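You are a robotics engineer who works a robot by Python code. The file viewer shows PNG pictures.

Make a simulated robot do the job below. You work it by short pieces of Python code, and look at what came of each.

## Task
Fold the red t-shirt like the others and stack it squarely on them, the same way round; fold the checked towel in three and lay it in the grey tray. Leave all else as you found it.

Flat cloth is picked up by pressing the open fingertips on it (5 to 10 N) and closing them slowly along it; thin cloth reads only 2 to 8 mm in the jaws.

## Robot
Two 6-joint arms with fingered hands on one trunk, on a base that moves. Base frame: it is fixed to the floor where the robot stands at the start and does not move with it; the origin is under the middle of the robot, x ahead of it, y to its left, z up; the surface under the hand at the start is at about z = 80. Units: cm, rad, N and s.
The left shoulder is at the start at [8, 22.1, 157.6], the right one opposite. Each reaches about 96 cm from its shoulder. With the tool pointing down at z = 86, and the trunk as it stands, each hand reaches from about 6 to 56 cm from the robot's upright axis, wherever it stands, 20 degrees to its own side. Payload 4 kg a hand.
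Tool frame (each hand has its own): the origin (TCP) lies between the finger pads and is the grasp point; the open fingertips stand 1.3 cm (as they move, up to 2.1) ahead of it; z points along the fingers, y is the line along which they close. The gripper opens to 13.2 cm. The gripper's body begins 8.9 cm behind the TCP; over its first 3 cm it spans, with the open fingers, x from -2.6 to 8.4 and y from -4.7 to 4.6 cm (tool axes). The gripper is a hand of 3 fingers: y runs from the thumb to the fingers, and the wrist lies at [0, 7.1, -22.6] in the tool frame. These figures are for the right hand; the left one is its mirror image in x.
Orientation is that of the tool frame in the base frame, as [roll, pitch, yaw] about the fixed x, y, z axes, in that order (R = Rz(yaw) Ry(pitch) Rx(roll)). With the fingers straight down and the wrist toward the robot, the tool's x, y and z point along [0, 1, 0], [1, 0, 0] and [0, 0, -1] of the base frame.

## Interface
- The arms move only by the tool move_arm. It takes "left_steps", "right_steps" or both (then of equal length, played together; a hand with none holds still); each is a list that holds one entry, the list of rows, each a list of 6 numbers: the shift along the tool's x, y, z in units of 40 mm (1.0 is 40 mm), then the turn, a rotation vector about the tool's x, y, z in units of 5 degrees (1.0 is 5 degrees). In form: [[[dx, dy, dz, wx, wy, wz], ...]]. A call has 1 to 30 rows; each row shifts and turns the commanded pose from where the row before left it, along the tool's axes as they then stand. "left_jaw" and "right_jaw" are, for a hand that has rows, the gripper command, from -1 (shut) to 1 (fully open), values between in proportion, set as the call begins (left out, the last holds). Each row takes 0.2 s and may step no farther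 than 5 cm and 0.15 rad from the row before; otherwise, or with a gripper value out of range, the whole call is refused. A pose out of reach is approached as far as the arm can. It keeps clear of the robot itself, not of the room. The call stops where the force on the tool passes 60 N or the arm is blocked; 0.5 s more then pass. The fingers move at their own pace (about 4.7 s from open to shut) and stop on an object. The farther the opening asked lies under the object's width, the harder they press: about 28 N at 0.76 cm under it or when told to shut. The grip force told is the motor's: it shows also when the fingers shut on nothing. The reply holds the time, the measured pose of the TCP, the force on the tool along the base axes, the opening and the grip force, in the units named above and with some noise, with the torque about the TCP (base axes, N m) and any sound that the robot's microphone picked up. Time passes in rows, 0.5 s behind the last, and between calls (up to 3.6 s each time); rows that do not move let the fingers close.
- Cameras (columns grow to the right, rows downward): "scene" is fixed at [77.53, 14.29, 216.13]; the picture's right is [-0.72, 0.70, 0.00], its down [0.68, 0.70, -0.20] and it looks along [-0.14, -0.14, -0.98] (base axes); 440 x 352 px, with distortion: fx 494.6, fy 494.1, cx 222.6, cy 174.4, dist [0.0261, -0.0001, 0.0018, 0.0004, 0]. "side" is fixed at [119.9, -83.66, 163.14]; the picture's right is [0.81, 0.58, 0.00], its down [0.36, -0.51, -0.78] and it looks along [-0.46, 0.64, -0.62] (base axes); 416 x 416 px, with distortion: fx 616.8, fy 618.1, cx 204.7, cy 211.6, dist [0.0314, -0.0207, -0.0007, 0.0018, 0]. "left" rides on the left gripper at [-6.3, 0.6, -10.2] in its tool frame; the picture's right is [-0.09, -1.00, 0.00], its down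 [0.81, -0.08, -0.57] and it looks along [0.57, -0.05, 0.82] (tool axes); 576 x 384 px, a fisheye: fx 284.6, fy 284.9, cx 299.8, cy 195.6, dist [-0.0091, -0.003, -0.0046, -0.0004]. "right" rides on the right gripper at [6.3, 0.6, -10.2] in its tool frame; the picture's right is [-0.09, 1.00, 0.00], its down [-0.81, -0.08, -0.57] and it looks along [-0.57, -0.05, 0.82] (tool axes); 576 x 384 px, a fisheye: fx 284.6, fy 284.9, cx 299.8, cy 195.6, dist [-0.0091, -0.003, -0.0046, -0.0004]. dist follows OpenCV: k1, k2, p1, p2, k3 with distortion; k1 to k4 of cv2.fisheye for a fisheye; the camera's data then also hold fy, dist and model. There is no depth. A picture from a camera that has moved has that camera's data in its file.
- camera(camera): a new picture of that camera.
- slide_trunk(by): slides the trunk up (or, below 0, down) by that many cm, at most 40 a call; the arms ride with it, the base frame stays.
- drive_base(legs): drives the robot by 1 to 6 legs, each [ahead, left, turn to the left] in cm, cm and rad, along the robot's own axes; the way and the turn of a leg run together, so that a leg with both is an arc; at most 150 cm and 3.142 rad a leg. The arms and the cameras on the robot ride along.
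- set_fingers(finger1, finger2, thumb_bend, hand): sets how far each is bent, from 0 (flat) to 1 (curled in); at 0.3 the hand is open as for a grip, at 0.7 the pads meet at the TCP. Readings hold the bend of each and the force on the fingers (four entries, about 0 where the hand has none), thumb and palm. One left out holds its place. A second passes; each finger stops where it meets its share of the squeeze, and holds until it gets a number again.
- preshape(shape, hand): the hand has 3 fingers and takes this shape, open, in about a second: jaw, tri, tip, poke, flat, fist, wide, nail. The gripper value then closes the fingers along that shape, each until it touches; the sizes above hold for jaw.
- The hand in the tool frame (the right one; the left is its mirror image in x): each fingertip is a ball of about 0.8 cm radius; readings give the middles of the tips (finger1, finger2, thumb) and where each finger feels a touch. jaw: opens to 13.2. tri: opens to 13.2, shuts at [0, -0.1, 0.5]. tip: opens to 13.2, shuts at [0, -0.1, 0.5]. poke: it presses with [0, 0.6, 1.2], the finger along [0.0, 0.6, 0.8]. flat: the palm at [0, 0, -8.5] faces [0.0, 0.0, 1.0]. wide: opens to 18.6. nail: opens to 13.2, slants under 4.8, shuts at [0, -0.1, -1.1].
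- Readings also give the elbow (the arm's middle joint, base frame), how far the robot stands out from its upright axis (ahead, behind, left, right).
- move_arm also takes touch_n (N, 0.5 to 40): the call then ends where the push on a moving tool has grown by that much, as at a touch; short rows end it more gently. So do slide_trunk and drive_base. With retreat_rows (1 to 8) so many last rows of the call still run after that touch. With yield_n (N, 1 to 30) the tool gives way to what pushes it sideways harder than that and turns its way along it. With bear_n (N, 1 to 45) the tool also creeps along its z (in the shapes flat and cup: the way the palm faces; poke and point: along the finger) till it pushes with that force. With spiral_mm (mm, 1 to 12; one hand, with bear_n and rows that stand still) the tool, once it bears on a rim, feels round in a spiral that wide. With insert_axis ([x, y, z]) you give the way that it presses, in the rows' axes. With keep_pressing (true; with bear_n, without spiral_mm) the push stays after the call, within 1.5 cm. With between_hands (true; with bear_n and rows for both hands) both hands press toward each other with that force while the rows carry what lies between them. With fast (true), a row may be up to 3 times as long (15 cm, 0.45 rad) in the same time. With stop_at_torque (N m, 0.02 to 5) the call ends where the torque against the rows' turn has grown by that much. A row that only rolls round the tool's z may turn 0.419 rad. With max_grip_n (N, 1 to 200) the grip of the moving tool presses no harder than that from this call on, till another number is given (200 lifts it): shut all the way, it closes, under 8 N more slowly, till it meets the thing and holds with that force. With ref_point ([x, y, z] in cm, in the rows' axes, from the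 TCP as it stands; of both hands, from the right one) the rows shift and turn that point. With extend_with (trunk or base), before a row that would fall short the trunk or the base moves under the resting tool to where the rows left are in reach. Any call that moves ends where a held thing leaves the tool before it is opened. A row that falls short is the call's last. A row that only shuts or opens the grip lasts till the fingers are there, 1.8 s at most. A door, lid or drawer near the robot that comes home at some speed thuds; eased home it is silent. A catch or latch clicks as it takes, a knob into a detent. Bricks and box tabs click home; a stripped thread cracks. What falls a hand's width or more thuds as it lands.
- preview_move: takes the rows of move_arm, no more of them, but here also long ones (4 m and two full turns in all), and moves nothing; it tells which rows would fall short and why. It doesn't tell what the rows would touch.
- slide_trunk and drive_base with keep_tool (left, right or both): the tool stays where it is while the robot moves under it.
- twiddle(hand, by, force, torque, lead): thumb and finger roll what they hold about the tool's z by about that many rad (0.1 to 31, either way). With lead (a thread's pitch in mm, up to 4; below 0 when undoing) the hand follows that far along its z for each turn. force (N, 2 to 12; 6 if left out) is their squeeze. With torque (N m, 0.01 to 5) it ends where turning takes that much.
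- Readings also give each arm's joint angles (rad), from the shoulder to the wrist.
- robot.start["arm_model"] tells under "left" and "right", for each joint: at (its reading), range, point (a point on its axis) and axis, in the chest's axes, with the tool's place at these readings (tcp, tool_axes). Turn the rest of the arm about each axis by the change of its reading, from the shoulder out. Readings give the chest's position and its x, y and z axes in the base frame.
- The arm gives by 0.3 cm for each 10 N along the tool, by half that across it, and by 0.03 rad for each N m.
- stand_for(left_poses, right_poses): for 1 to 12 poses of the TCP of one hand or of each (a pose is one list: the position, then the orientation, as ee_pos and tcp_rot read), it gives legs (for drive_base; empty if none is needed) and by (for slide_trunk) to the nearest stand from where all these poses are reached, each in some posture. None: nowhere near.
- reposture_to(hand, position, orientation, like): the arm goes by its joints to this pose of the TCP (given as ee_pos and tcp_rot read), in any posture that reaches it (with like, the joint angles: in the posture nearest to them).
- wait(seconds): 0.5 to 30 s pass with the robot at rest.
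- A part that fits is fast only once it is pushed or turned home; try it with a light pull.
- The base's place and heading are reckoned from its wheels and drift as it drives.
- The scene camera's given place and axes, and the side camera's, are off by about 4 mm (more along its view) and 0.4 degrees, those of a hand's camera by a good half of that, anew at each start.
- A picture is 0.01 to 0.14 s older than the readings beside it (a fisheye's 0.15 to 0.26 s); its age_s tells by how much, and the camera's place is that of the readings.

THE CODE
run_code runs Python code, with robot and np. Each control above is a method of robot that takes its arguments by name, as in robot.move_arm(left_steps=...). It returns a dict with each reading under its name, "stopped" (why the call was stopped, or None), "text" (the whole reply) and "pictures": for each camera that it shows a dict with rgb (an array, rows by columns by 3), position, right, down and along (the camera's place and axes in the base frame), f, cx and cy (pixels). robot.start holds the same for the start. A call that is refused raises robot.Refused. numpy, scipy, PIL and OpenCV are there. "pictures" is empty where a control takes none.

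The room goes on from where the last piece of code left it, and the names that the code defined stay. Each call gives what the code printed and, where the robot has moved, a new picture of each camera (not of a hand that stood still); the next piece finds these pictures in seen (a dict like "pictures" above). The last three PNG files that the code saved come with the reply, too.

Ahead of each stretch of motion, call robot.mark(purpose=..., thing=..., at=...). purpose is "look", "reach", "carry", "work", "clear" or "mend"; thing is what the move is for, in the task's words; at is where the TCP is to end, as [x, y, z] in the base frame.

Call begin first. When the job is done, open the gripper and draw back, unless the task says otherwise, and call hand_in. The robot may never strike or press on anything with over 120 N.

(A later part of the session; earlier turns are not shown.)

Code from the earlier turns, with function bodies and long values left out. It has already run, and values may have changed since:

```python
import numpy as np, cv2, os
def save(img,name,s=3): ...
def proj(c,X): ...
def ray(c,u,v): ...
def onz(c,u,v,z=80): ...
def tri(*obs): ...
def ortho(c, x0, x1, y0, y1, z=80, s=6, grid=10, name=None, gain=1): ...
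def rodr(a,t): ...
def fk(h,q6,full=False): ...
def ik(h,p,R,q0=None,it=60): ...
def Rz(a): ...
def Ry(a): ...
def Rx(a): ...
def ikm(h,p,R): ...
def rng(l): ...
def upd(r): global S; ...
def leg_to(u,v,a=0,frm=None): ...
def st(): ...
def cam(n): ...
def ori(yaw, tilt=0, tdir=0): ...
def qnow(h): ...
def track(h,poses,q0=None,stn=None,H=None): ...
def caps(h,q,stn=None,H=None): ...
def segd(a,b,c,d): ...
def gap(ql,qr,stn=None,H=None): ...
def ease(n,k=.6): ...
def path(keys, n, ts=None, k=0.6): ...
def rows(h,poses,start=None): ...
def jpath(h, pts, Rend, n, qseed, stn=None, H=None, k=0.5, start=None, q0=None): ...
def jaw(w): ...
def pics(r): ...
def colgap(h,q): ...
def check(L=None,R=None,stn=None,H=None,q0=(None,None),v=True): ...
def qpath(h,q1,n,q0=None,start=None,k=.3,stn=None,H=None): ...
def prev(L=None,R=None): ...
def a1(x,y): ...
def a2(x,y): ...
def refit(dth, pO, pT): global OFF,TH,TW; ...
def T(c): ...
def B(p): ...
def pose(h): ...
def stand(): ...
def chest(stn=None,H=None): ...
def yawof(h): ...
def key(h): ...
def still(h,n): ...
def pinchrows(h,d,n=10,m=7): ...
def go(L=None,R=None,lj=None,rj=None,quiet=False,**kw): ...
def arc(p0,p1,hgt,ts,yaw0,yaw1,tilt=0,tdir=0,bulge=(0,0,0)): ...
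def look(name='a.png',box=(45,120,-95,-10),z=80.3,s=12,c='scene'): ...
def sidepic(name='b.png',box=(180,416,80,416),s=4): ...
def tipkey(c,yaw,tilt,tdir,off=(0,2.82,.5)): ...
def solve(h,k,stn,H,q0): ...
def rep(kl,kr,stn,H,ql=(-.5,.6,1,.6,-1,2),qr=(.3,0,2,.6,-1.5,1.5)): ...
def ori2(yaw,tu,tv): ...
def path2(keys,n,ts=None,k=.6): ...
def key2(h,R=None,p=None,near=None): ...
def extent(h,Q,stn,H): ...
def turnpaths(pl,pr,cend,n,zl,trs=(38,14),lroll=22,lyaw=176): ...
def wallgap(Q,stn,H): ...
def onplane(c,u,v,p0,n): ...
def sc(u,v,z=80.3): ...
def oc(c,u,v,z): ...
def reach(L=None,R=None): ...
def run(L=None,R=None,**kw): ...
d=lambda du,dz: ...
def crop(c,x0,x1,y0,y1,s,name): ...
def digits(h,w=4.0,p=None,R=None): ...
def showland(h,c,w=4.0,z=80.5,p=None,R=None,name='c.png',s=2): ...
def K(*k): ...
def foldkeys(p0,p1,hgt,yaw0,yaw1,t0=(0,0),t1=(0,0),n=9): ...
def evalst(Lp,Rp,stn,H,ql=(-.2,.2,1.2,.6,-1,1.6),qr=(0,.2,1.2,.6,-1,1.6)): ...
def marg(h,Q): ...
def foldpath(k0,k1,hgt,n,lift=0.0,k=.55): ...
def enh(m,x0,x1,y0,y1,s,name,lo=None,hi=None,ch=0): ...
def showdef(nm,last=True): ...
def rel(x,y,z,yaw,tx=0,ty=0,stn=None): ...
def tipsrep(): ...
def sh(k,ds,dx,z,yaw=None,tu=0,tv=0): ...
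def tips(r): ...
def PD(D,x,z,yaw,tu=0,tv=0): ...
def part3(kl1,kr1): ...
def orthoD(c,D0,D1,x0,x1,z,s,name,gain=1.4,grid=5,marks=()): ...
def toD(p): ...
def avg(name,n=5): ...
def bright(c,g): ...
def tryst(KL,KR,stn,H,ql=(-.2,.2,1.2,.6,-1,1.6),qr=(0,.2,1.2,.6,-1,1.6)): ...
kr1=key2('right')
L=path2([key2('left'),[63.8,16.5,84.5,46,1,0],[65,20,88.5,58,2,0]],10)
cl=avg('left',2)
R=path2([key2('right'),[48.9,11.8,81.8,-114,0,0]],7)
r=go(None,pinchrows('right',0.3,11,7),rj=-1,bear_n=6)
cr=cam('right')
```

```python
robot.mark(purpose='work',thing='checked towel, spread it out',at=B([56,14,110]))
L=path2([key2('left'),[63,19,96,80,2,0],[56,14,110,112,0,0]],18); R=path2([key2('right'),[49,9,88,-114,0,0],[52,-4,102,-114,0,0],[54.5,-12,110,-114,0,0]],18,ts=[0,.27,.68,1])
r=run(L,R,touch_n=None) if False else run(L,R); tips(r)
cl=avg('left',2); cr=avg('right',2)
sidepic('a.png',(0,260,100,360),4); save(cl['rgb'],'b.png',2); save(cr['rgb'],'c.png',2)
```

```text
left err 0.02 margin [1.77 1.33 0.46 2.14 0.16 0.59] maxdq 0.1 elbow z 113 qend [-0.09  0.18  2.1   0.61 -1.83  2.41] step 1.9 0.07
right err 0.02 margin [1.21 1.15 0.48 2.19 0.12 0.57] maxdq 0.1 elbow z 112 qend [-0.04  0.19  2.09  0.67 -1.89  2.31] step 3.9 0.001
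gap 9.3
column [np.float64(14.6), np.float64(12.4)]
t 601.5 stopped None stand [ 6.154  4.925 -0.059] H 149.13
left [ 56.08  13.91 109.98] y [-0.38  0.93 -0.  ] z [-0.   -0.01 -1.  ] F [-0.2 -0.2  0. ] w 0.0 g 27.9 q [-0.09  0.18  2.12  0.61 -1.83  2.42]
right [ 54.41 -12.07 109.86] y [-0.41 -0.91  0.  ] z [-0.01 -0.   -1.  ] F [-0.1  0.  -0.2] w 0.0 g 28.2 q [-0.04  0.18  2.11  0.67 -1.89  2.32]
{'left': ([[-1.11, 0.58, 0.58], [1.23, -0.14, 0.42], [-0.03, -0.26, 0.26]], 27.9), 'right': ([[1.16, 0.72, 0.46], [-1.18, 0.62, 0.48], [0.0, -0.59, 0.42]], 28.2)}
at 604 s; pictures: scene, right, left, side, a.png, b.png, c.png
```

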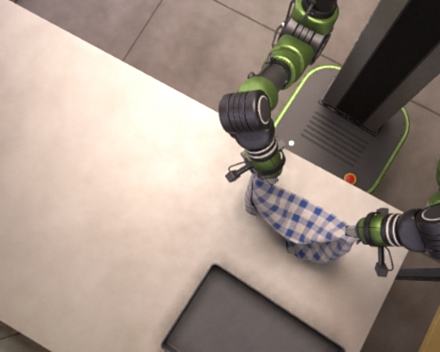

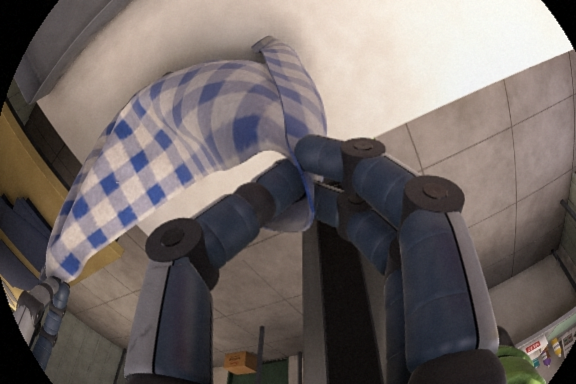

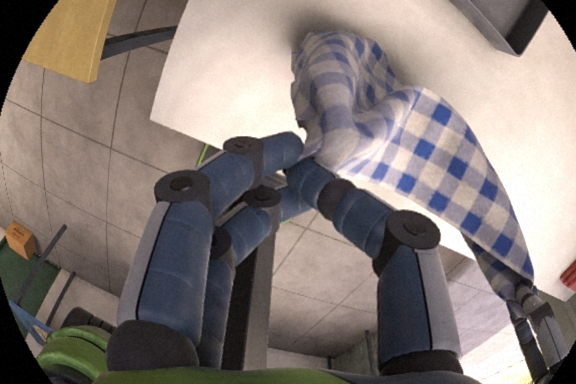

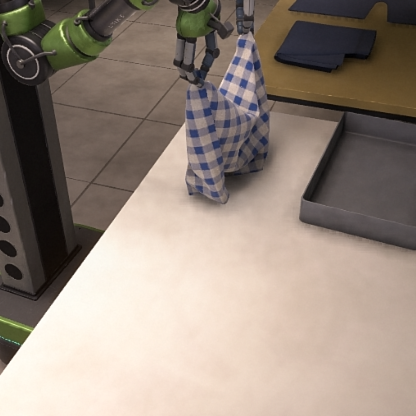

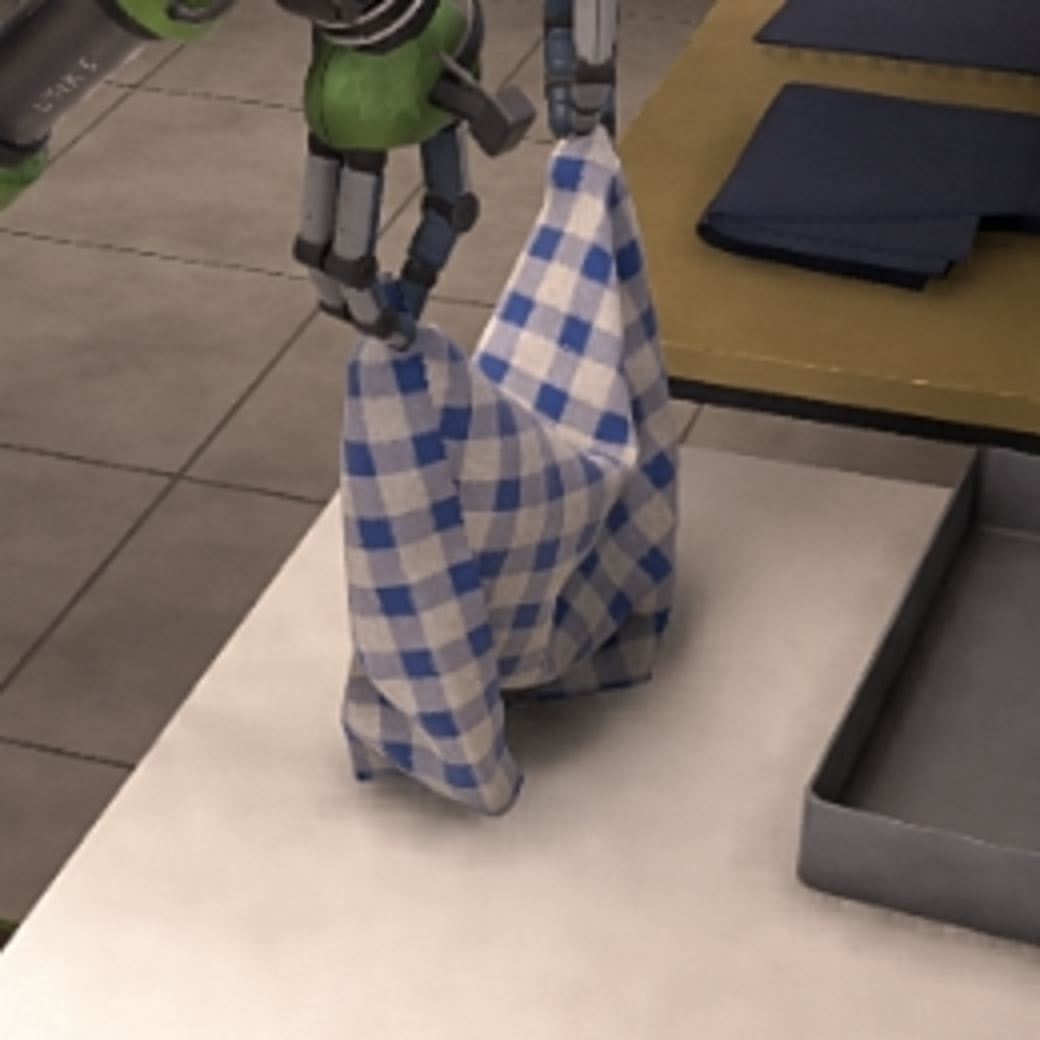

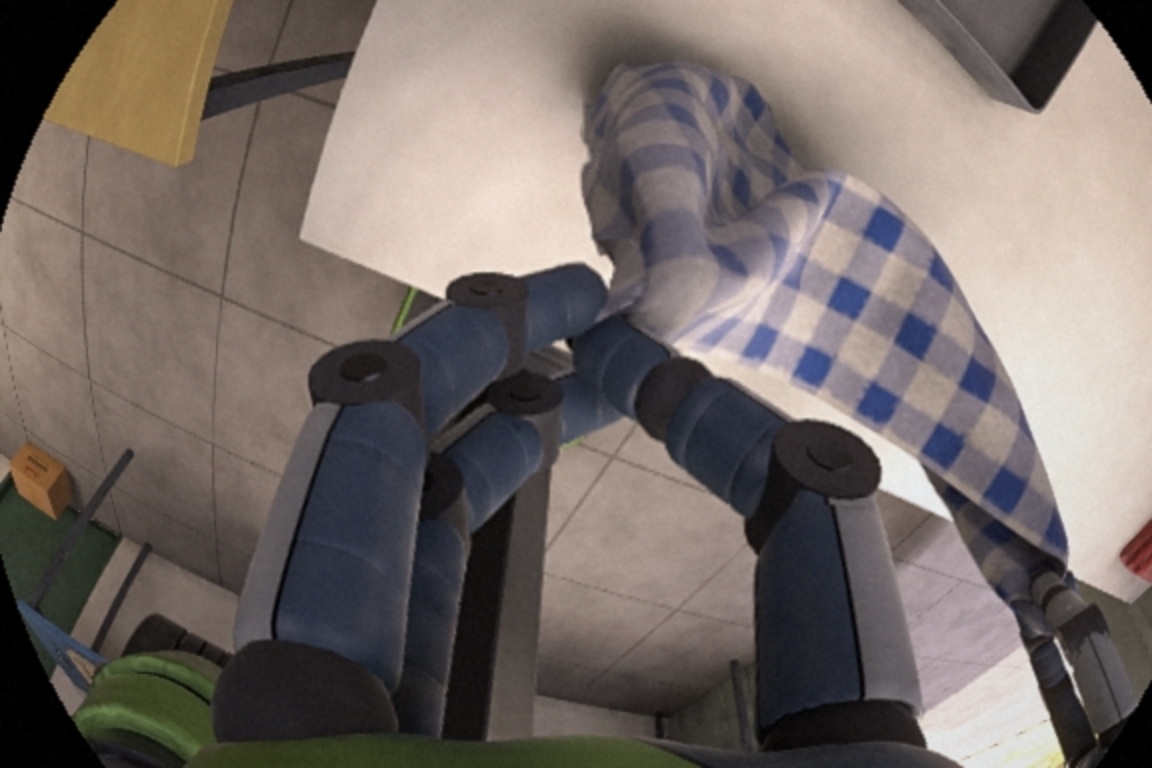

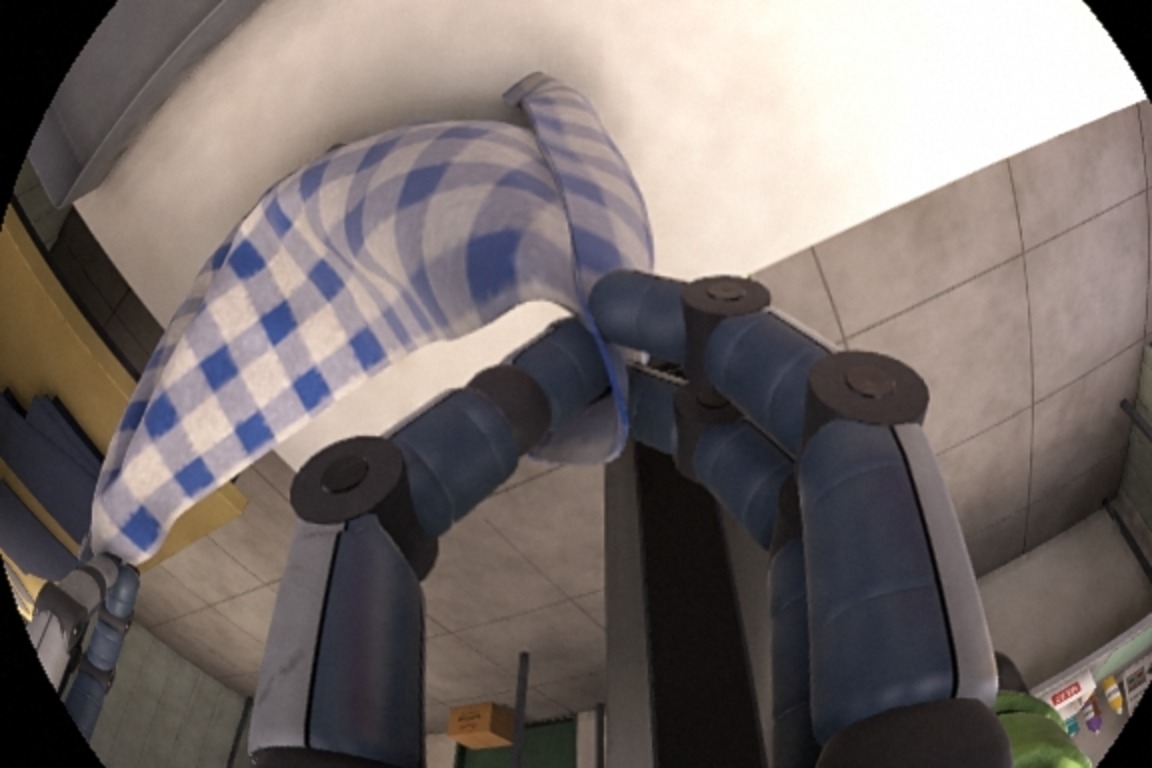

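```python
kl=rel(46,14.6,109,122); kr=rel(46,-14.6,109,-118)
L=path2([key2('left'),kl],6); R=path2([key2('right'),kr],6)
r=run(L,R,quiet=True)
r=upd(robot.drive_base(legs=[leg_to(-15,-38,0)])); print(r['stopped']); st(); tips(r)
cl=avg('left',2); cr=avg('right',2)
save(cam('scene')['rgb'],'a.png',2); save(cl['rgb'],'b.png',2); save(cr['rgb'],'c.png',2)
```

```text
left err 0.02 margin [1.78 1.22 0.35 2.25 0.18 0.56] maxdq 0.03 elbow z 112 qend [-0.04  0.07  2.21  0.58 -1.8   2.45] step 1.0 0.025
right err 0.01 margin [1.83 1.23 0.37 2.2  0.12 0.6 ] maxdq 0.02 elbow z 112 qend [-0.04  0.08  2.2   0.61 -1.83  2.4 ] step 0.7 0.027
gap 17.2
column [np.float64(13.5), np.float64(13.7)]
None
t 613.5 stopped None stand [-16.898 -38.717  -0.011] H 149.13
left [ 29.87 -24.48 108.98] y [-0.52  0.85  0.  ] z [-0.  0. -1.] F [-0.8 -0.7  1. ] w 0.0 g 27.9 q [-0.04  0.06  2.23  0.57 -1.81  2.45]
right [ 29.49 -53.62 109.02] y [-0.48 -0.88  0.  ] z [ 0. -0. -1.] F [-0.2 -1.  -0.1] w 0.0 g 27.9 q [-0.04  0.07  2.22  0.61 -1.83  2.4 ]
{'left': ([[-1.11, 0.58, 0.58], [1.15, -0.31, 0.44], [-0.03, -0.26, 0.26]], 27.9), 'right': ([[1.16, 0.72, 0.46], [-1.22, 0.63, 0.49], [0.05, -0.4, 0.23]], 27.9)}
at 616 s; pictures: scene, right, left, side, a.png, b.png, c.png
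```

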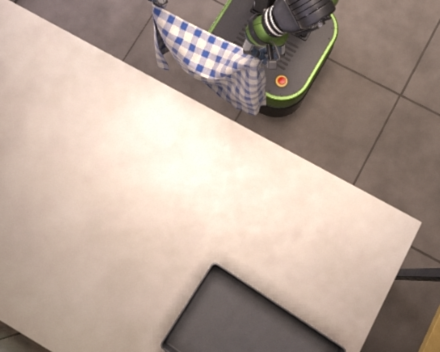

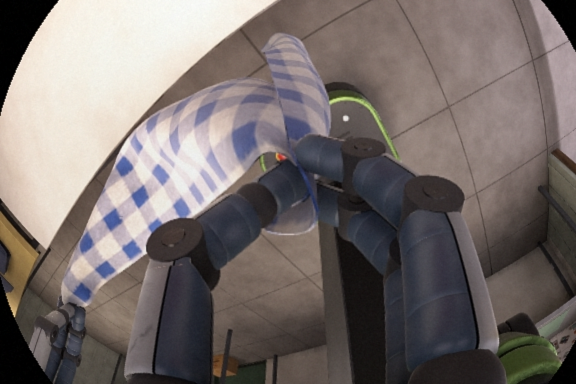

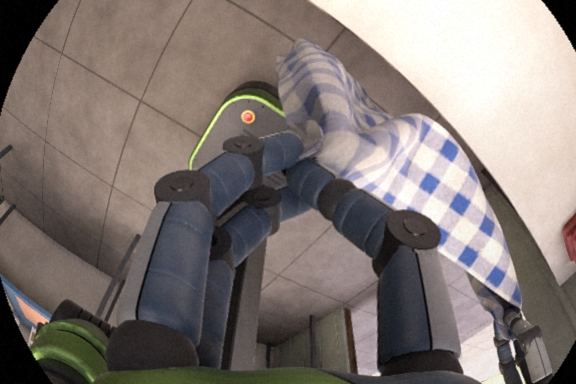

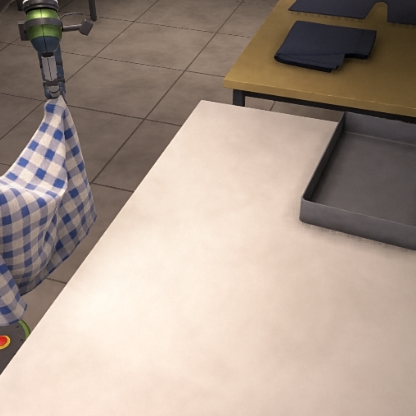

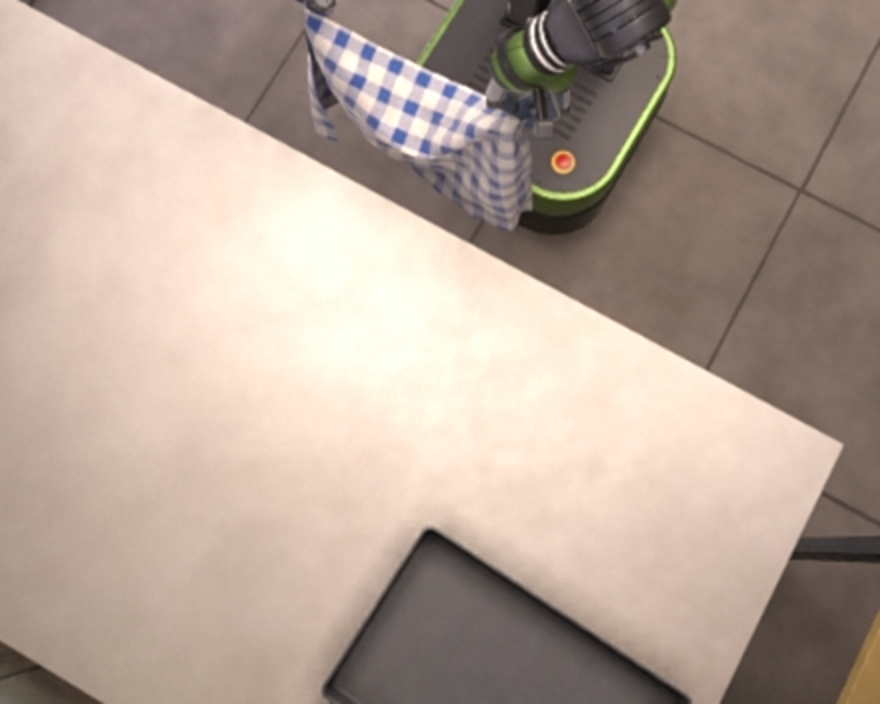

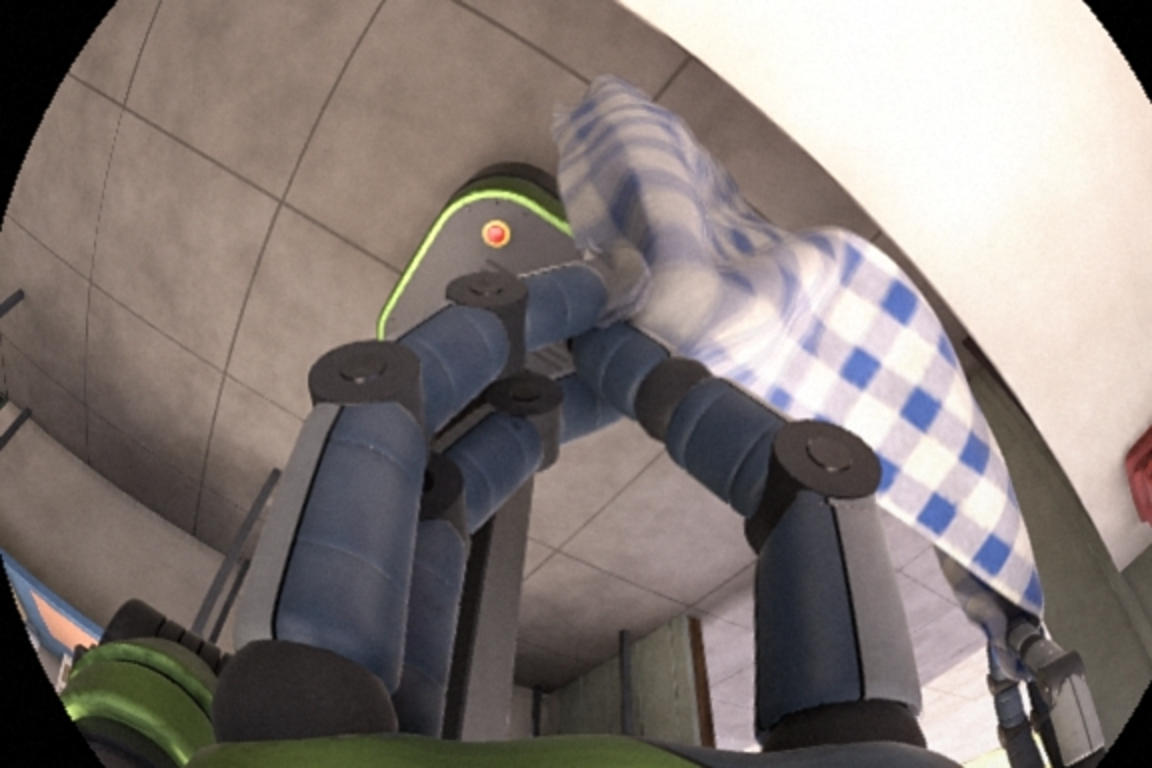

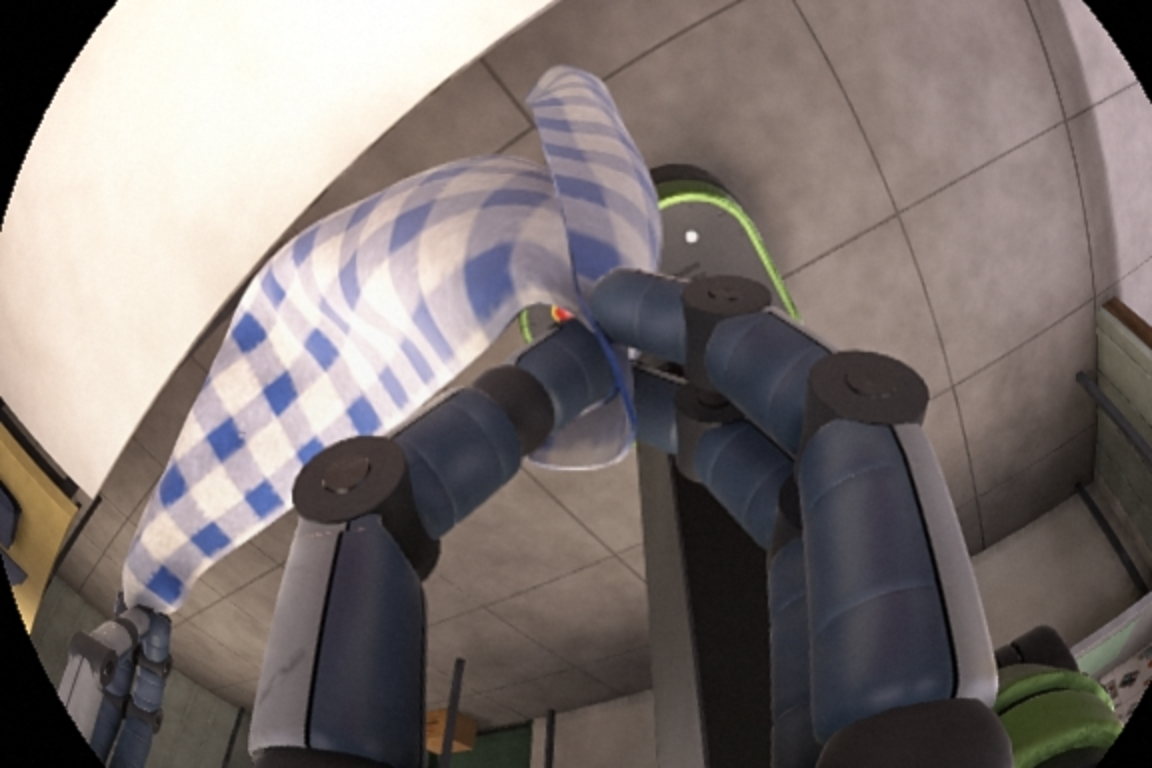

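```python
csc=avg('scene',6); cs=avg('side',6); cl=avg('left',4); cr=avg('right',4)
crop(csc,140,290,0,125,7,'a.png'); crop(cs,0,120,80,340,4,'b.png'); crop(cr,50,340,20,320,3,'c.png')
```

```text
at 629 s; pictures: a.png, b.png, c.png
```

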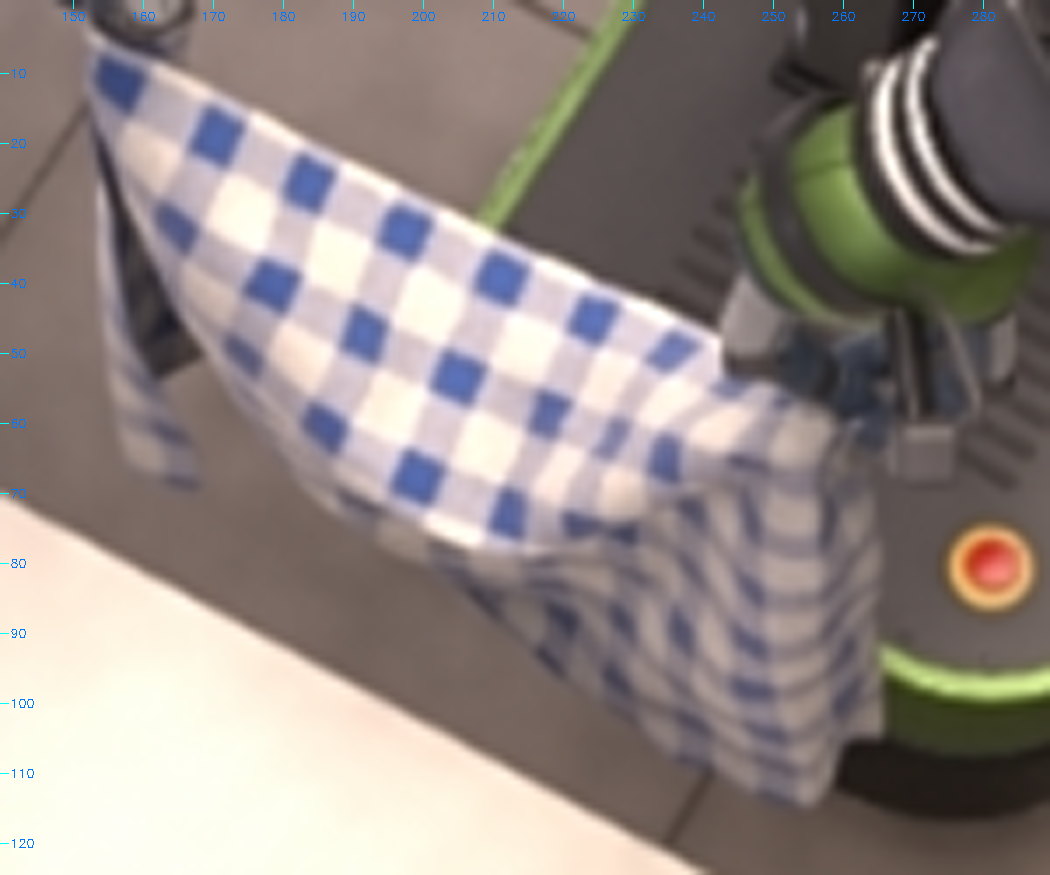

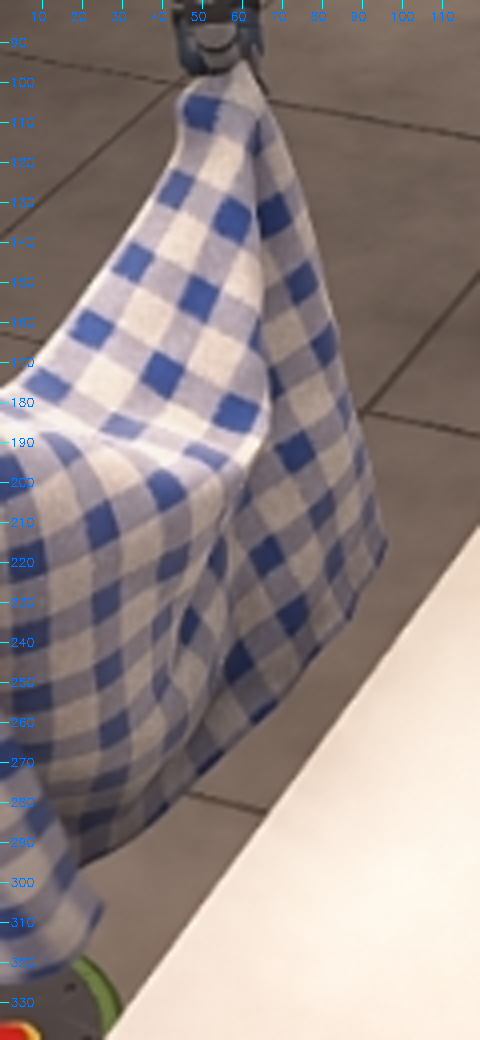

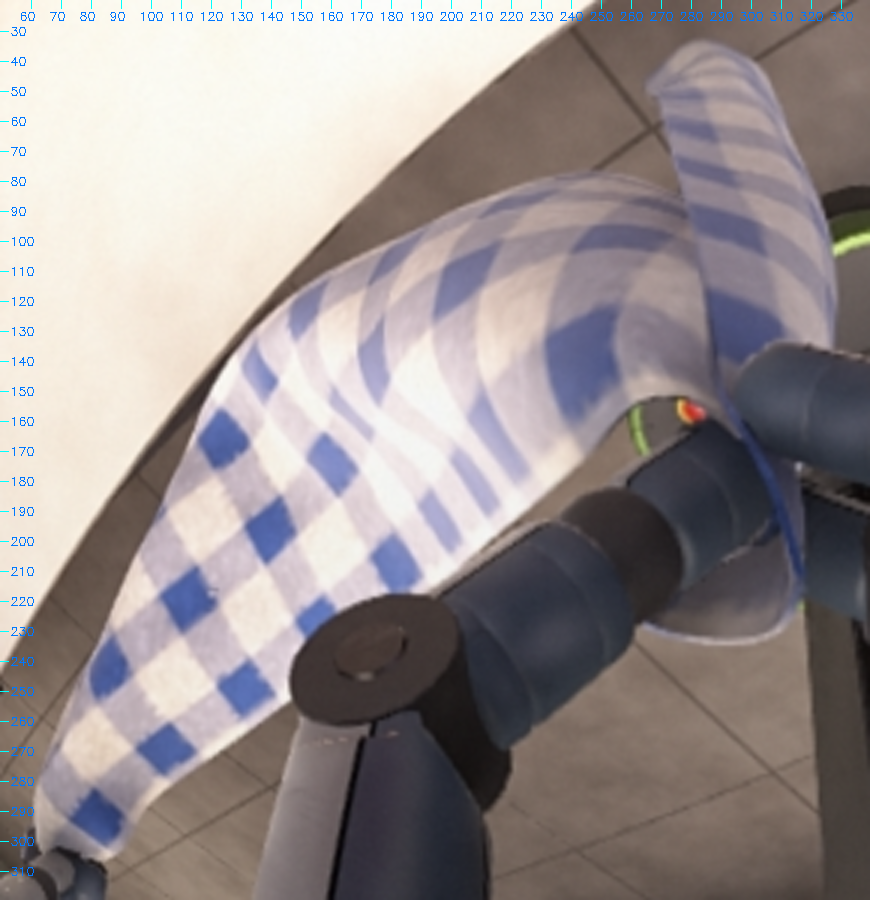

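```python
pts=[tri((cs,*a),(cr,*b)) for a,b in [((50,108),(82,293)),((43,127),(106,269)),((33,145),(131,249)),((22,161),(154,225)),((11,175),(181,207))]]
for p in pts: print(p)
print([np.linalg.norm(pts[i+1][0]-pts[i][0]).round(2) for i in range(4)])
print('second row',tri((cs,58,134),(cr,86,242)),tri((cs,49,154),(cr,113,219)),tri((cs,39,173),(cr,140,196)),tri((cs,59,182),(cr,124,166)))
print('bottom L',tri((cs,96,217),(csc,256,114)),'bottom R',tri((cs,26,307),(csc,167,69)),tri((cs,26,307),(cr,266,48)))
```

```text
(array([ 30.14, -26.51, 106.52]), array([0.34, 0.34]))
(array([ 29.27, -28.43, 103.18]), array([0.19, 0.19]))
(array([ 28.45, -31.33, 100.74]), array([0.18, 0.18]))
(array([ 28.64, -35.71,  99.79]), array([0.05, 0.05]))
(array([ 28.08, -38.9 ,  98.56]), array([0.02, 0.02]))
[np.float64(3.95), np.float64(3.88), np.float64(4.49), np.float64(3.46)]
second row (array([ 32.84, -29.16, 102.72]), array([0.13, 0.13])) (array([ 32.03, -31.87,  99.79]), array([0.13, 0.13])) (array([ 31.44, -35.1 ,  97.47]), array([0.15, 0.15])) (array([ 34.93, -34.52,  95.67]), array([0.02, 0.02]))
bottom L (array([ 33.66, -22.07,  77.57]), array([0.33, 0.33])) bottom R (array([ 34.78, -51.47,  79.14]), array([0.26, 0.26])) (array([ 34.52, -51.25,  78.56]), array([0.28, 0.28]))
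at 629 s; pictures: none, as the robot has not moved
```

```python
for su,H in ((16,155),(14,155),(18,156)):
    stn=(su,-41.5,0)
    P_=[(82,115,8),(76,109.5,5),(62,96,0),(50,85,-3),(45.5,82.4,-3)]
    print(su,H,tryst([[u,-23,z,130,t,0] for u,z,t in P_],[[u,-60,z,-125,t,0] for u,z,t in P_],stn,H))
# odometry check with the scene camera: the base's red button and the left fingertips
print(tri((csc,259,57),(cs,55,96)), pose('left')[0])
print('edge by hand cams',[onz(cl,*p,80).round(1) for p in [(309,1),(400,72),(480,168)]],[onz(cr,*p,80).round(1) for p in [(277,1),(190,69),(100,172)]])
```

```text
16 155 ('err 0.0 0.0 gap 27.8 col 2.5', [0.51, 0.52, 0.71, 0.78, 0.69], [0.46, 0.48, 0.65, 0.79, 0.71], array([ 0.03,  0.42,  1.68,  0.54, -1.5 ,  2.33]))
14 155 ('err 0.0 0.0 gap 27.8 col 3.3', [0.53, 0.54, 0.71, 0.83, 0.74], [0.49, 0.5, 0.66, 0.84, 0.75], array([ 0.03,  0.47,  1.6 ,  0.54, -1.47,  2.31]))
18 156 ('err 0.0 0.0 gap 27.8 col 1.9', [0.5, 0.53, 0.7, 0.74, 0.66], [0.46, 0.48, 0.68, 0.75, 0.67], array([ 0.03,  0.36,  1.74,  0.54, -1.5 ,  2.33]))
(array([ 30.72, -25.11, 108.07]), array([0.07, 0.07])) [ 29.8710449  -24.48209569 108.98      ]
edge by hand cams [array([ 37.9, -20. ,  80. ]), array([ 38.3, -35.9,  80. ]), array([ 37.4, -59.9,  80. ])] [array([ 38.9, -56.6,  80. ]), array([ 38.8, -41.3,  80. ]), array([ 38. , -13.4,  80. ])]
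at 629 s; pictures: none, as the robot has not moved
```

```python
r=upd(robot.slide_trunk(by=6.3))
L=path2([key2('left'),rel(68,18.1,115.3,128,8)],14); R=path2([key2('right'),rel(68,-18.1,115.3,-128,8)],14)
r=run(L,R,quiet=True)
r=upd(robot.drive_base(legs=[leg_to(12,-41.5,0)])); print(r['stopped']); st(); tips(r)
cl=avg('left',2); cr=avg('right',2)
save(cam('side')['rgb'],'a.png',2); save(cl['rgb'],'b.png',2); save(cr['rgb'],'c.png',2)
```

```text
left err 0.02 margin [1.83 1.24 0.37 2.29 0.21 0.56] maxdq 0.06 elbow z 118 qend [ 0.03  0.48  1.59  0.55 -1.48  2.28] step 2.1 0.017
right err 0.02 margin [1.83 1.24 0.38 2.26 0.19 0.61] maxdq 0.06 elbow z 119 qend [ 0.03  0.48  1.58  0.55 -1.48  2.28] step 2.1 0.021
gap 20.1
column [np.float64(13.6), np.float64(13.8)]
None
t 641.5 stopped None stand [ 12.598 -41.427   0.012] H 155.45
left [ 80.37 -22.15 115.36] y [-0.62  0.78 -0.09] z [ 0.14  0.   -0.99] F [ 0.  -0.5  0.5] w 0.0 g 27.6 q [ 0.03  0.47  1.62  0.55 -1.49  2.29]
right [ 80.91 -58.33 115.35] y [-0.6  -0.8  -0.09] z [ 0.14  0.   -0.99] F [-0.2 -0.2 -0.3] w 0.0 g 28.5 q [ 0.03  0.47  1.62  0.55 -1.49  2.29]
{'left': ([[-1.11, 0.58, 0.58], [1.15, -0.31, 0.44], [-0.03, -0.26, 0.26]], 27.6), 'right': ([[1.19, 0.8, 0.35], [-1.22, 0.63, 0.49], [0.05, -0.4, 0.23]], 28.5)}
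at 644 s; pictures: scene, right, left, side, a.png, b.png, c.png
```

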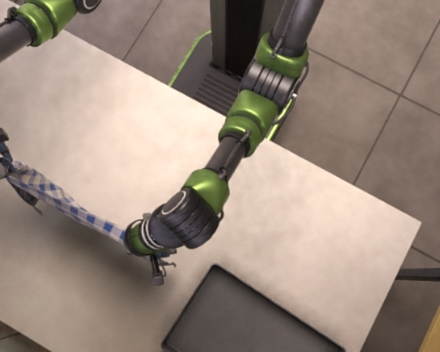

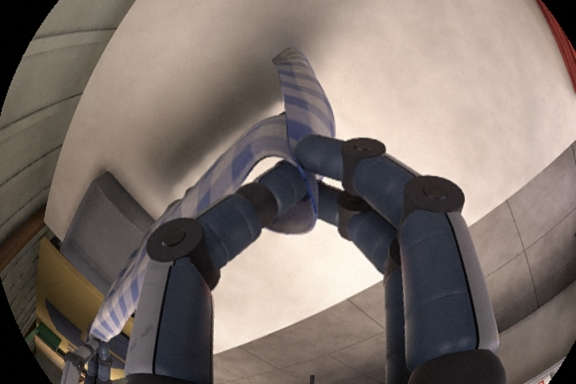

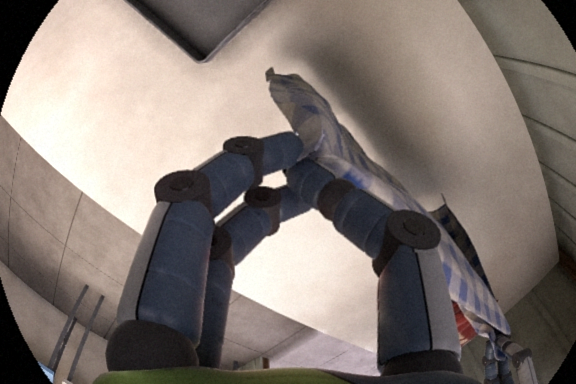

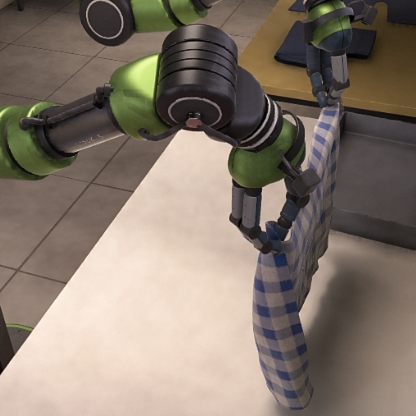

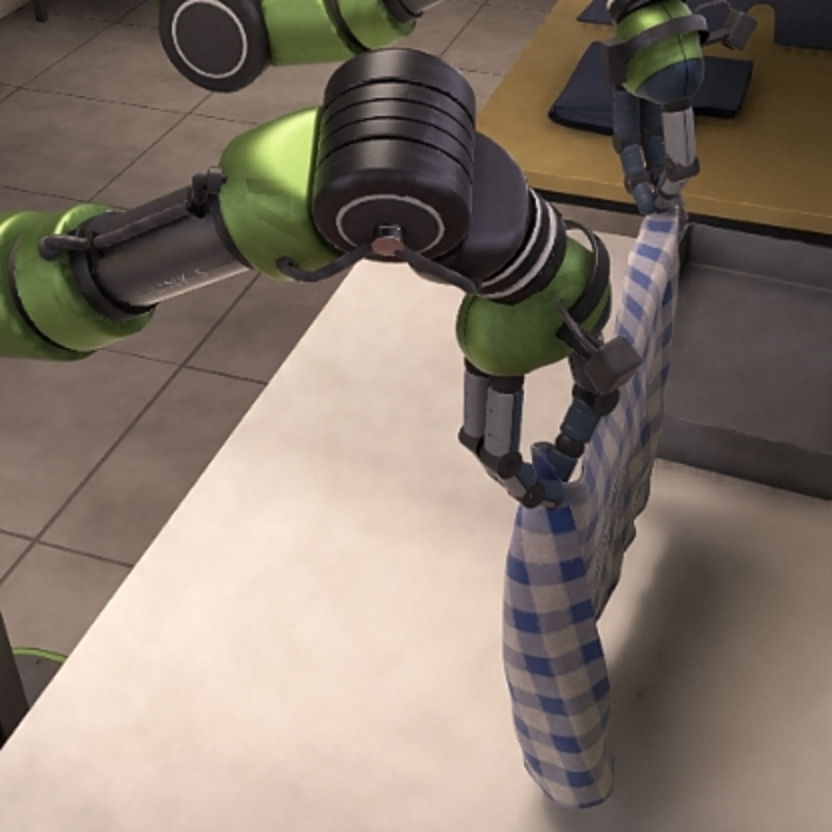

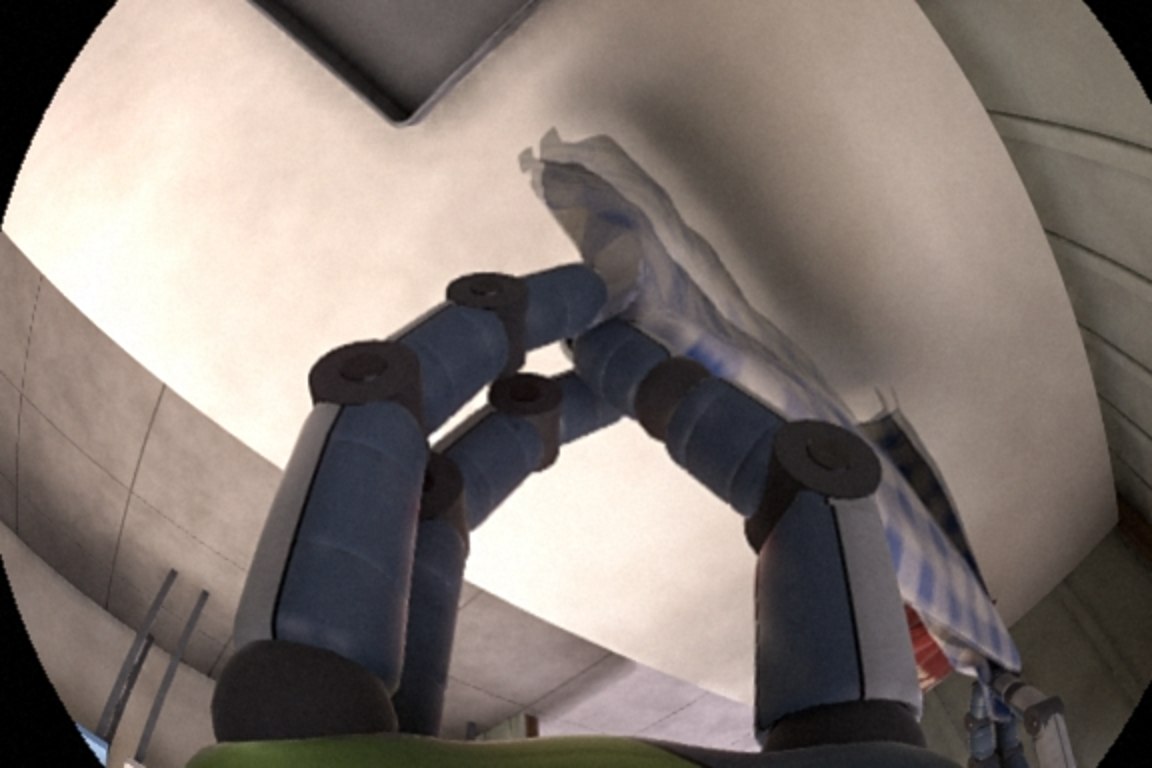

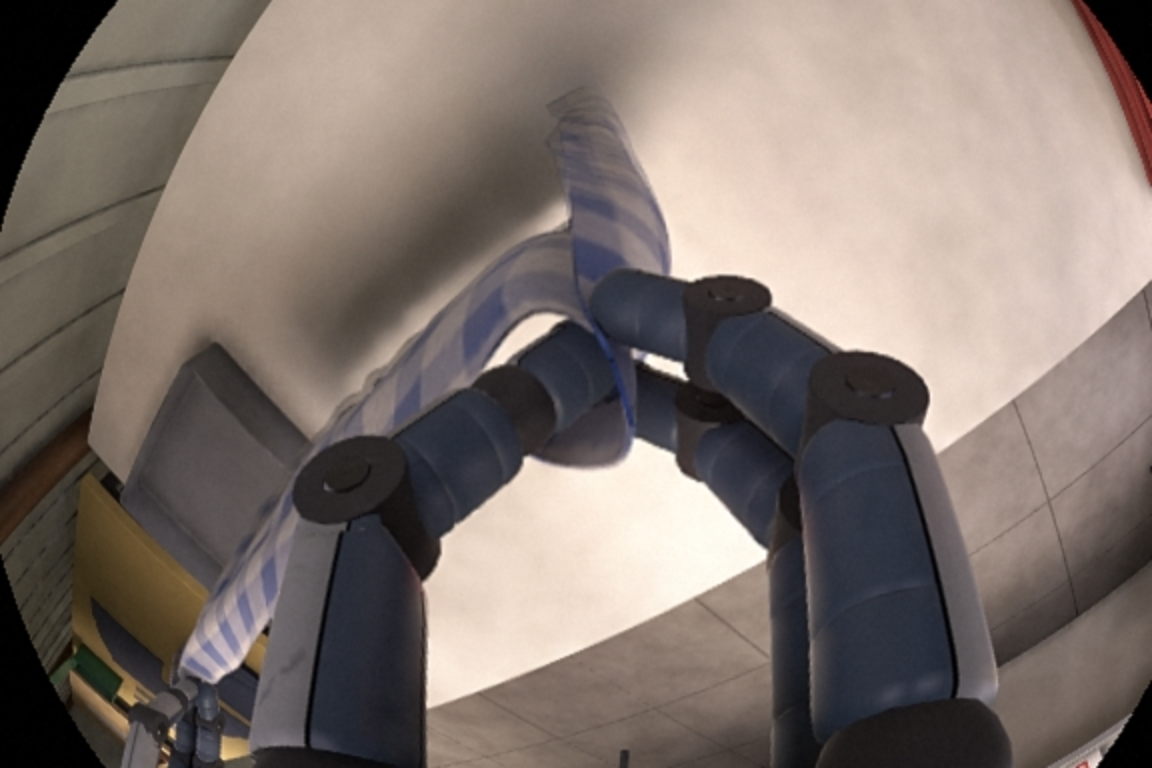

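```python
P_=[(75,110.0,5),(62,96.5,0),(51,85.5,0),(46,82.6,0)]
L=path2([key2('left')]+[[u,-22.6,z,130,t,0] for u,z,t in P_],28,ts=[0,.17,.55,.86,1],k=.35)
R=path2([key2('right')]+[[u,-59.3,z,y,t,0] for (u,z,t),y in zip(P_,(-145,-152,-148,-142))],28,ts=[0,.17,.55,.86,1],k=.35)
r=run(L,R); tips(r)
look('a.png',(38,92,-75,-10),80.2,14,c='scene')
cl=cam('left'); cr=cam('right'); save(cl['rgb'],'b.png',2); save(cr['rgb'],'c.png',2)
```

```text
left err 0.02 margin [1.79 0.77 0.82 2.15 0.52 0.7 ] maxdq 0.04 elbow z 118 qend [ 0.08 -0.38  1.64  0.71 -0.95  1.84] step 2.2 0.012
right err 0.0 margin [1.84 0.73 0.75 2.24 0.54 0.37] maxdq 0.06 elbow z 118 qend [ 0.03 -0.42  1.67  0.62 -0.77  2.11] step 2.2 0.064
gap 27.1
column [np.float64(4.0), np.float64(3.9)]
t 652.5 stopped None stand [ 12.598 -41.427   0.012] H 155.45
left [ 45.97 -22.59  82.57] y [-0.64  0.77 -0.01] z [ 0.01 -0.   -1.  ] F [ 0.  -1.1  0.7] w 0.0 g 27.9 q [ 0.08 -0.38  1.64  0.72 -0.95  1.84]
right [ 45.88 -59.3   82.67] y [-0.79 -0.61  0.  ] z [-0. -0. -1.] F [0.9 0.1 0.8] w 0.0 g 28.1 q [ 0.03 -0.42  1.67  0.61 -0.77  2.12]
{'left': ([[-1.11, 0.58, 0.58], [1.15, -0.31, 0.44], [-0.03, -0.26, 0.26]], 27.9), 'right': ([[1.28, 0.67, 0.44], [-1.22, 0.63, 0.49], [-0.02, -0.28, 0.33]], 28.1)}
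at 652 s; pictures: scene, right, left, side, a.png, b.png, c.png
```

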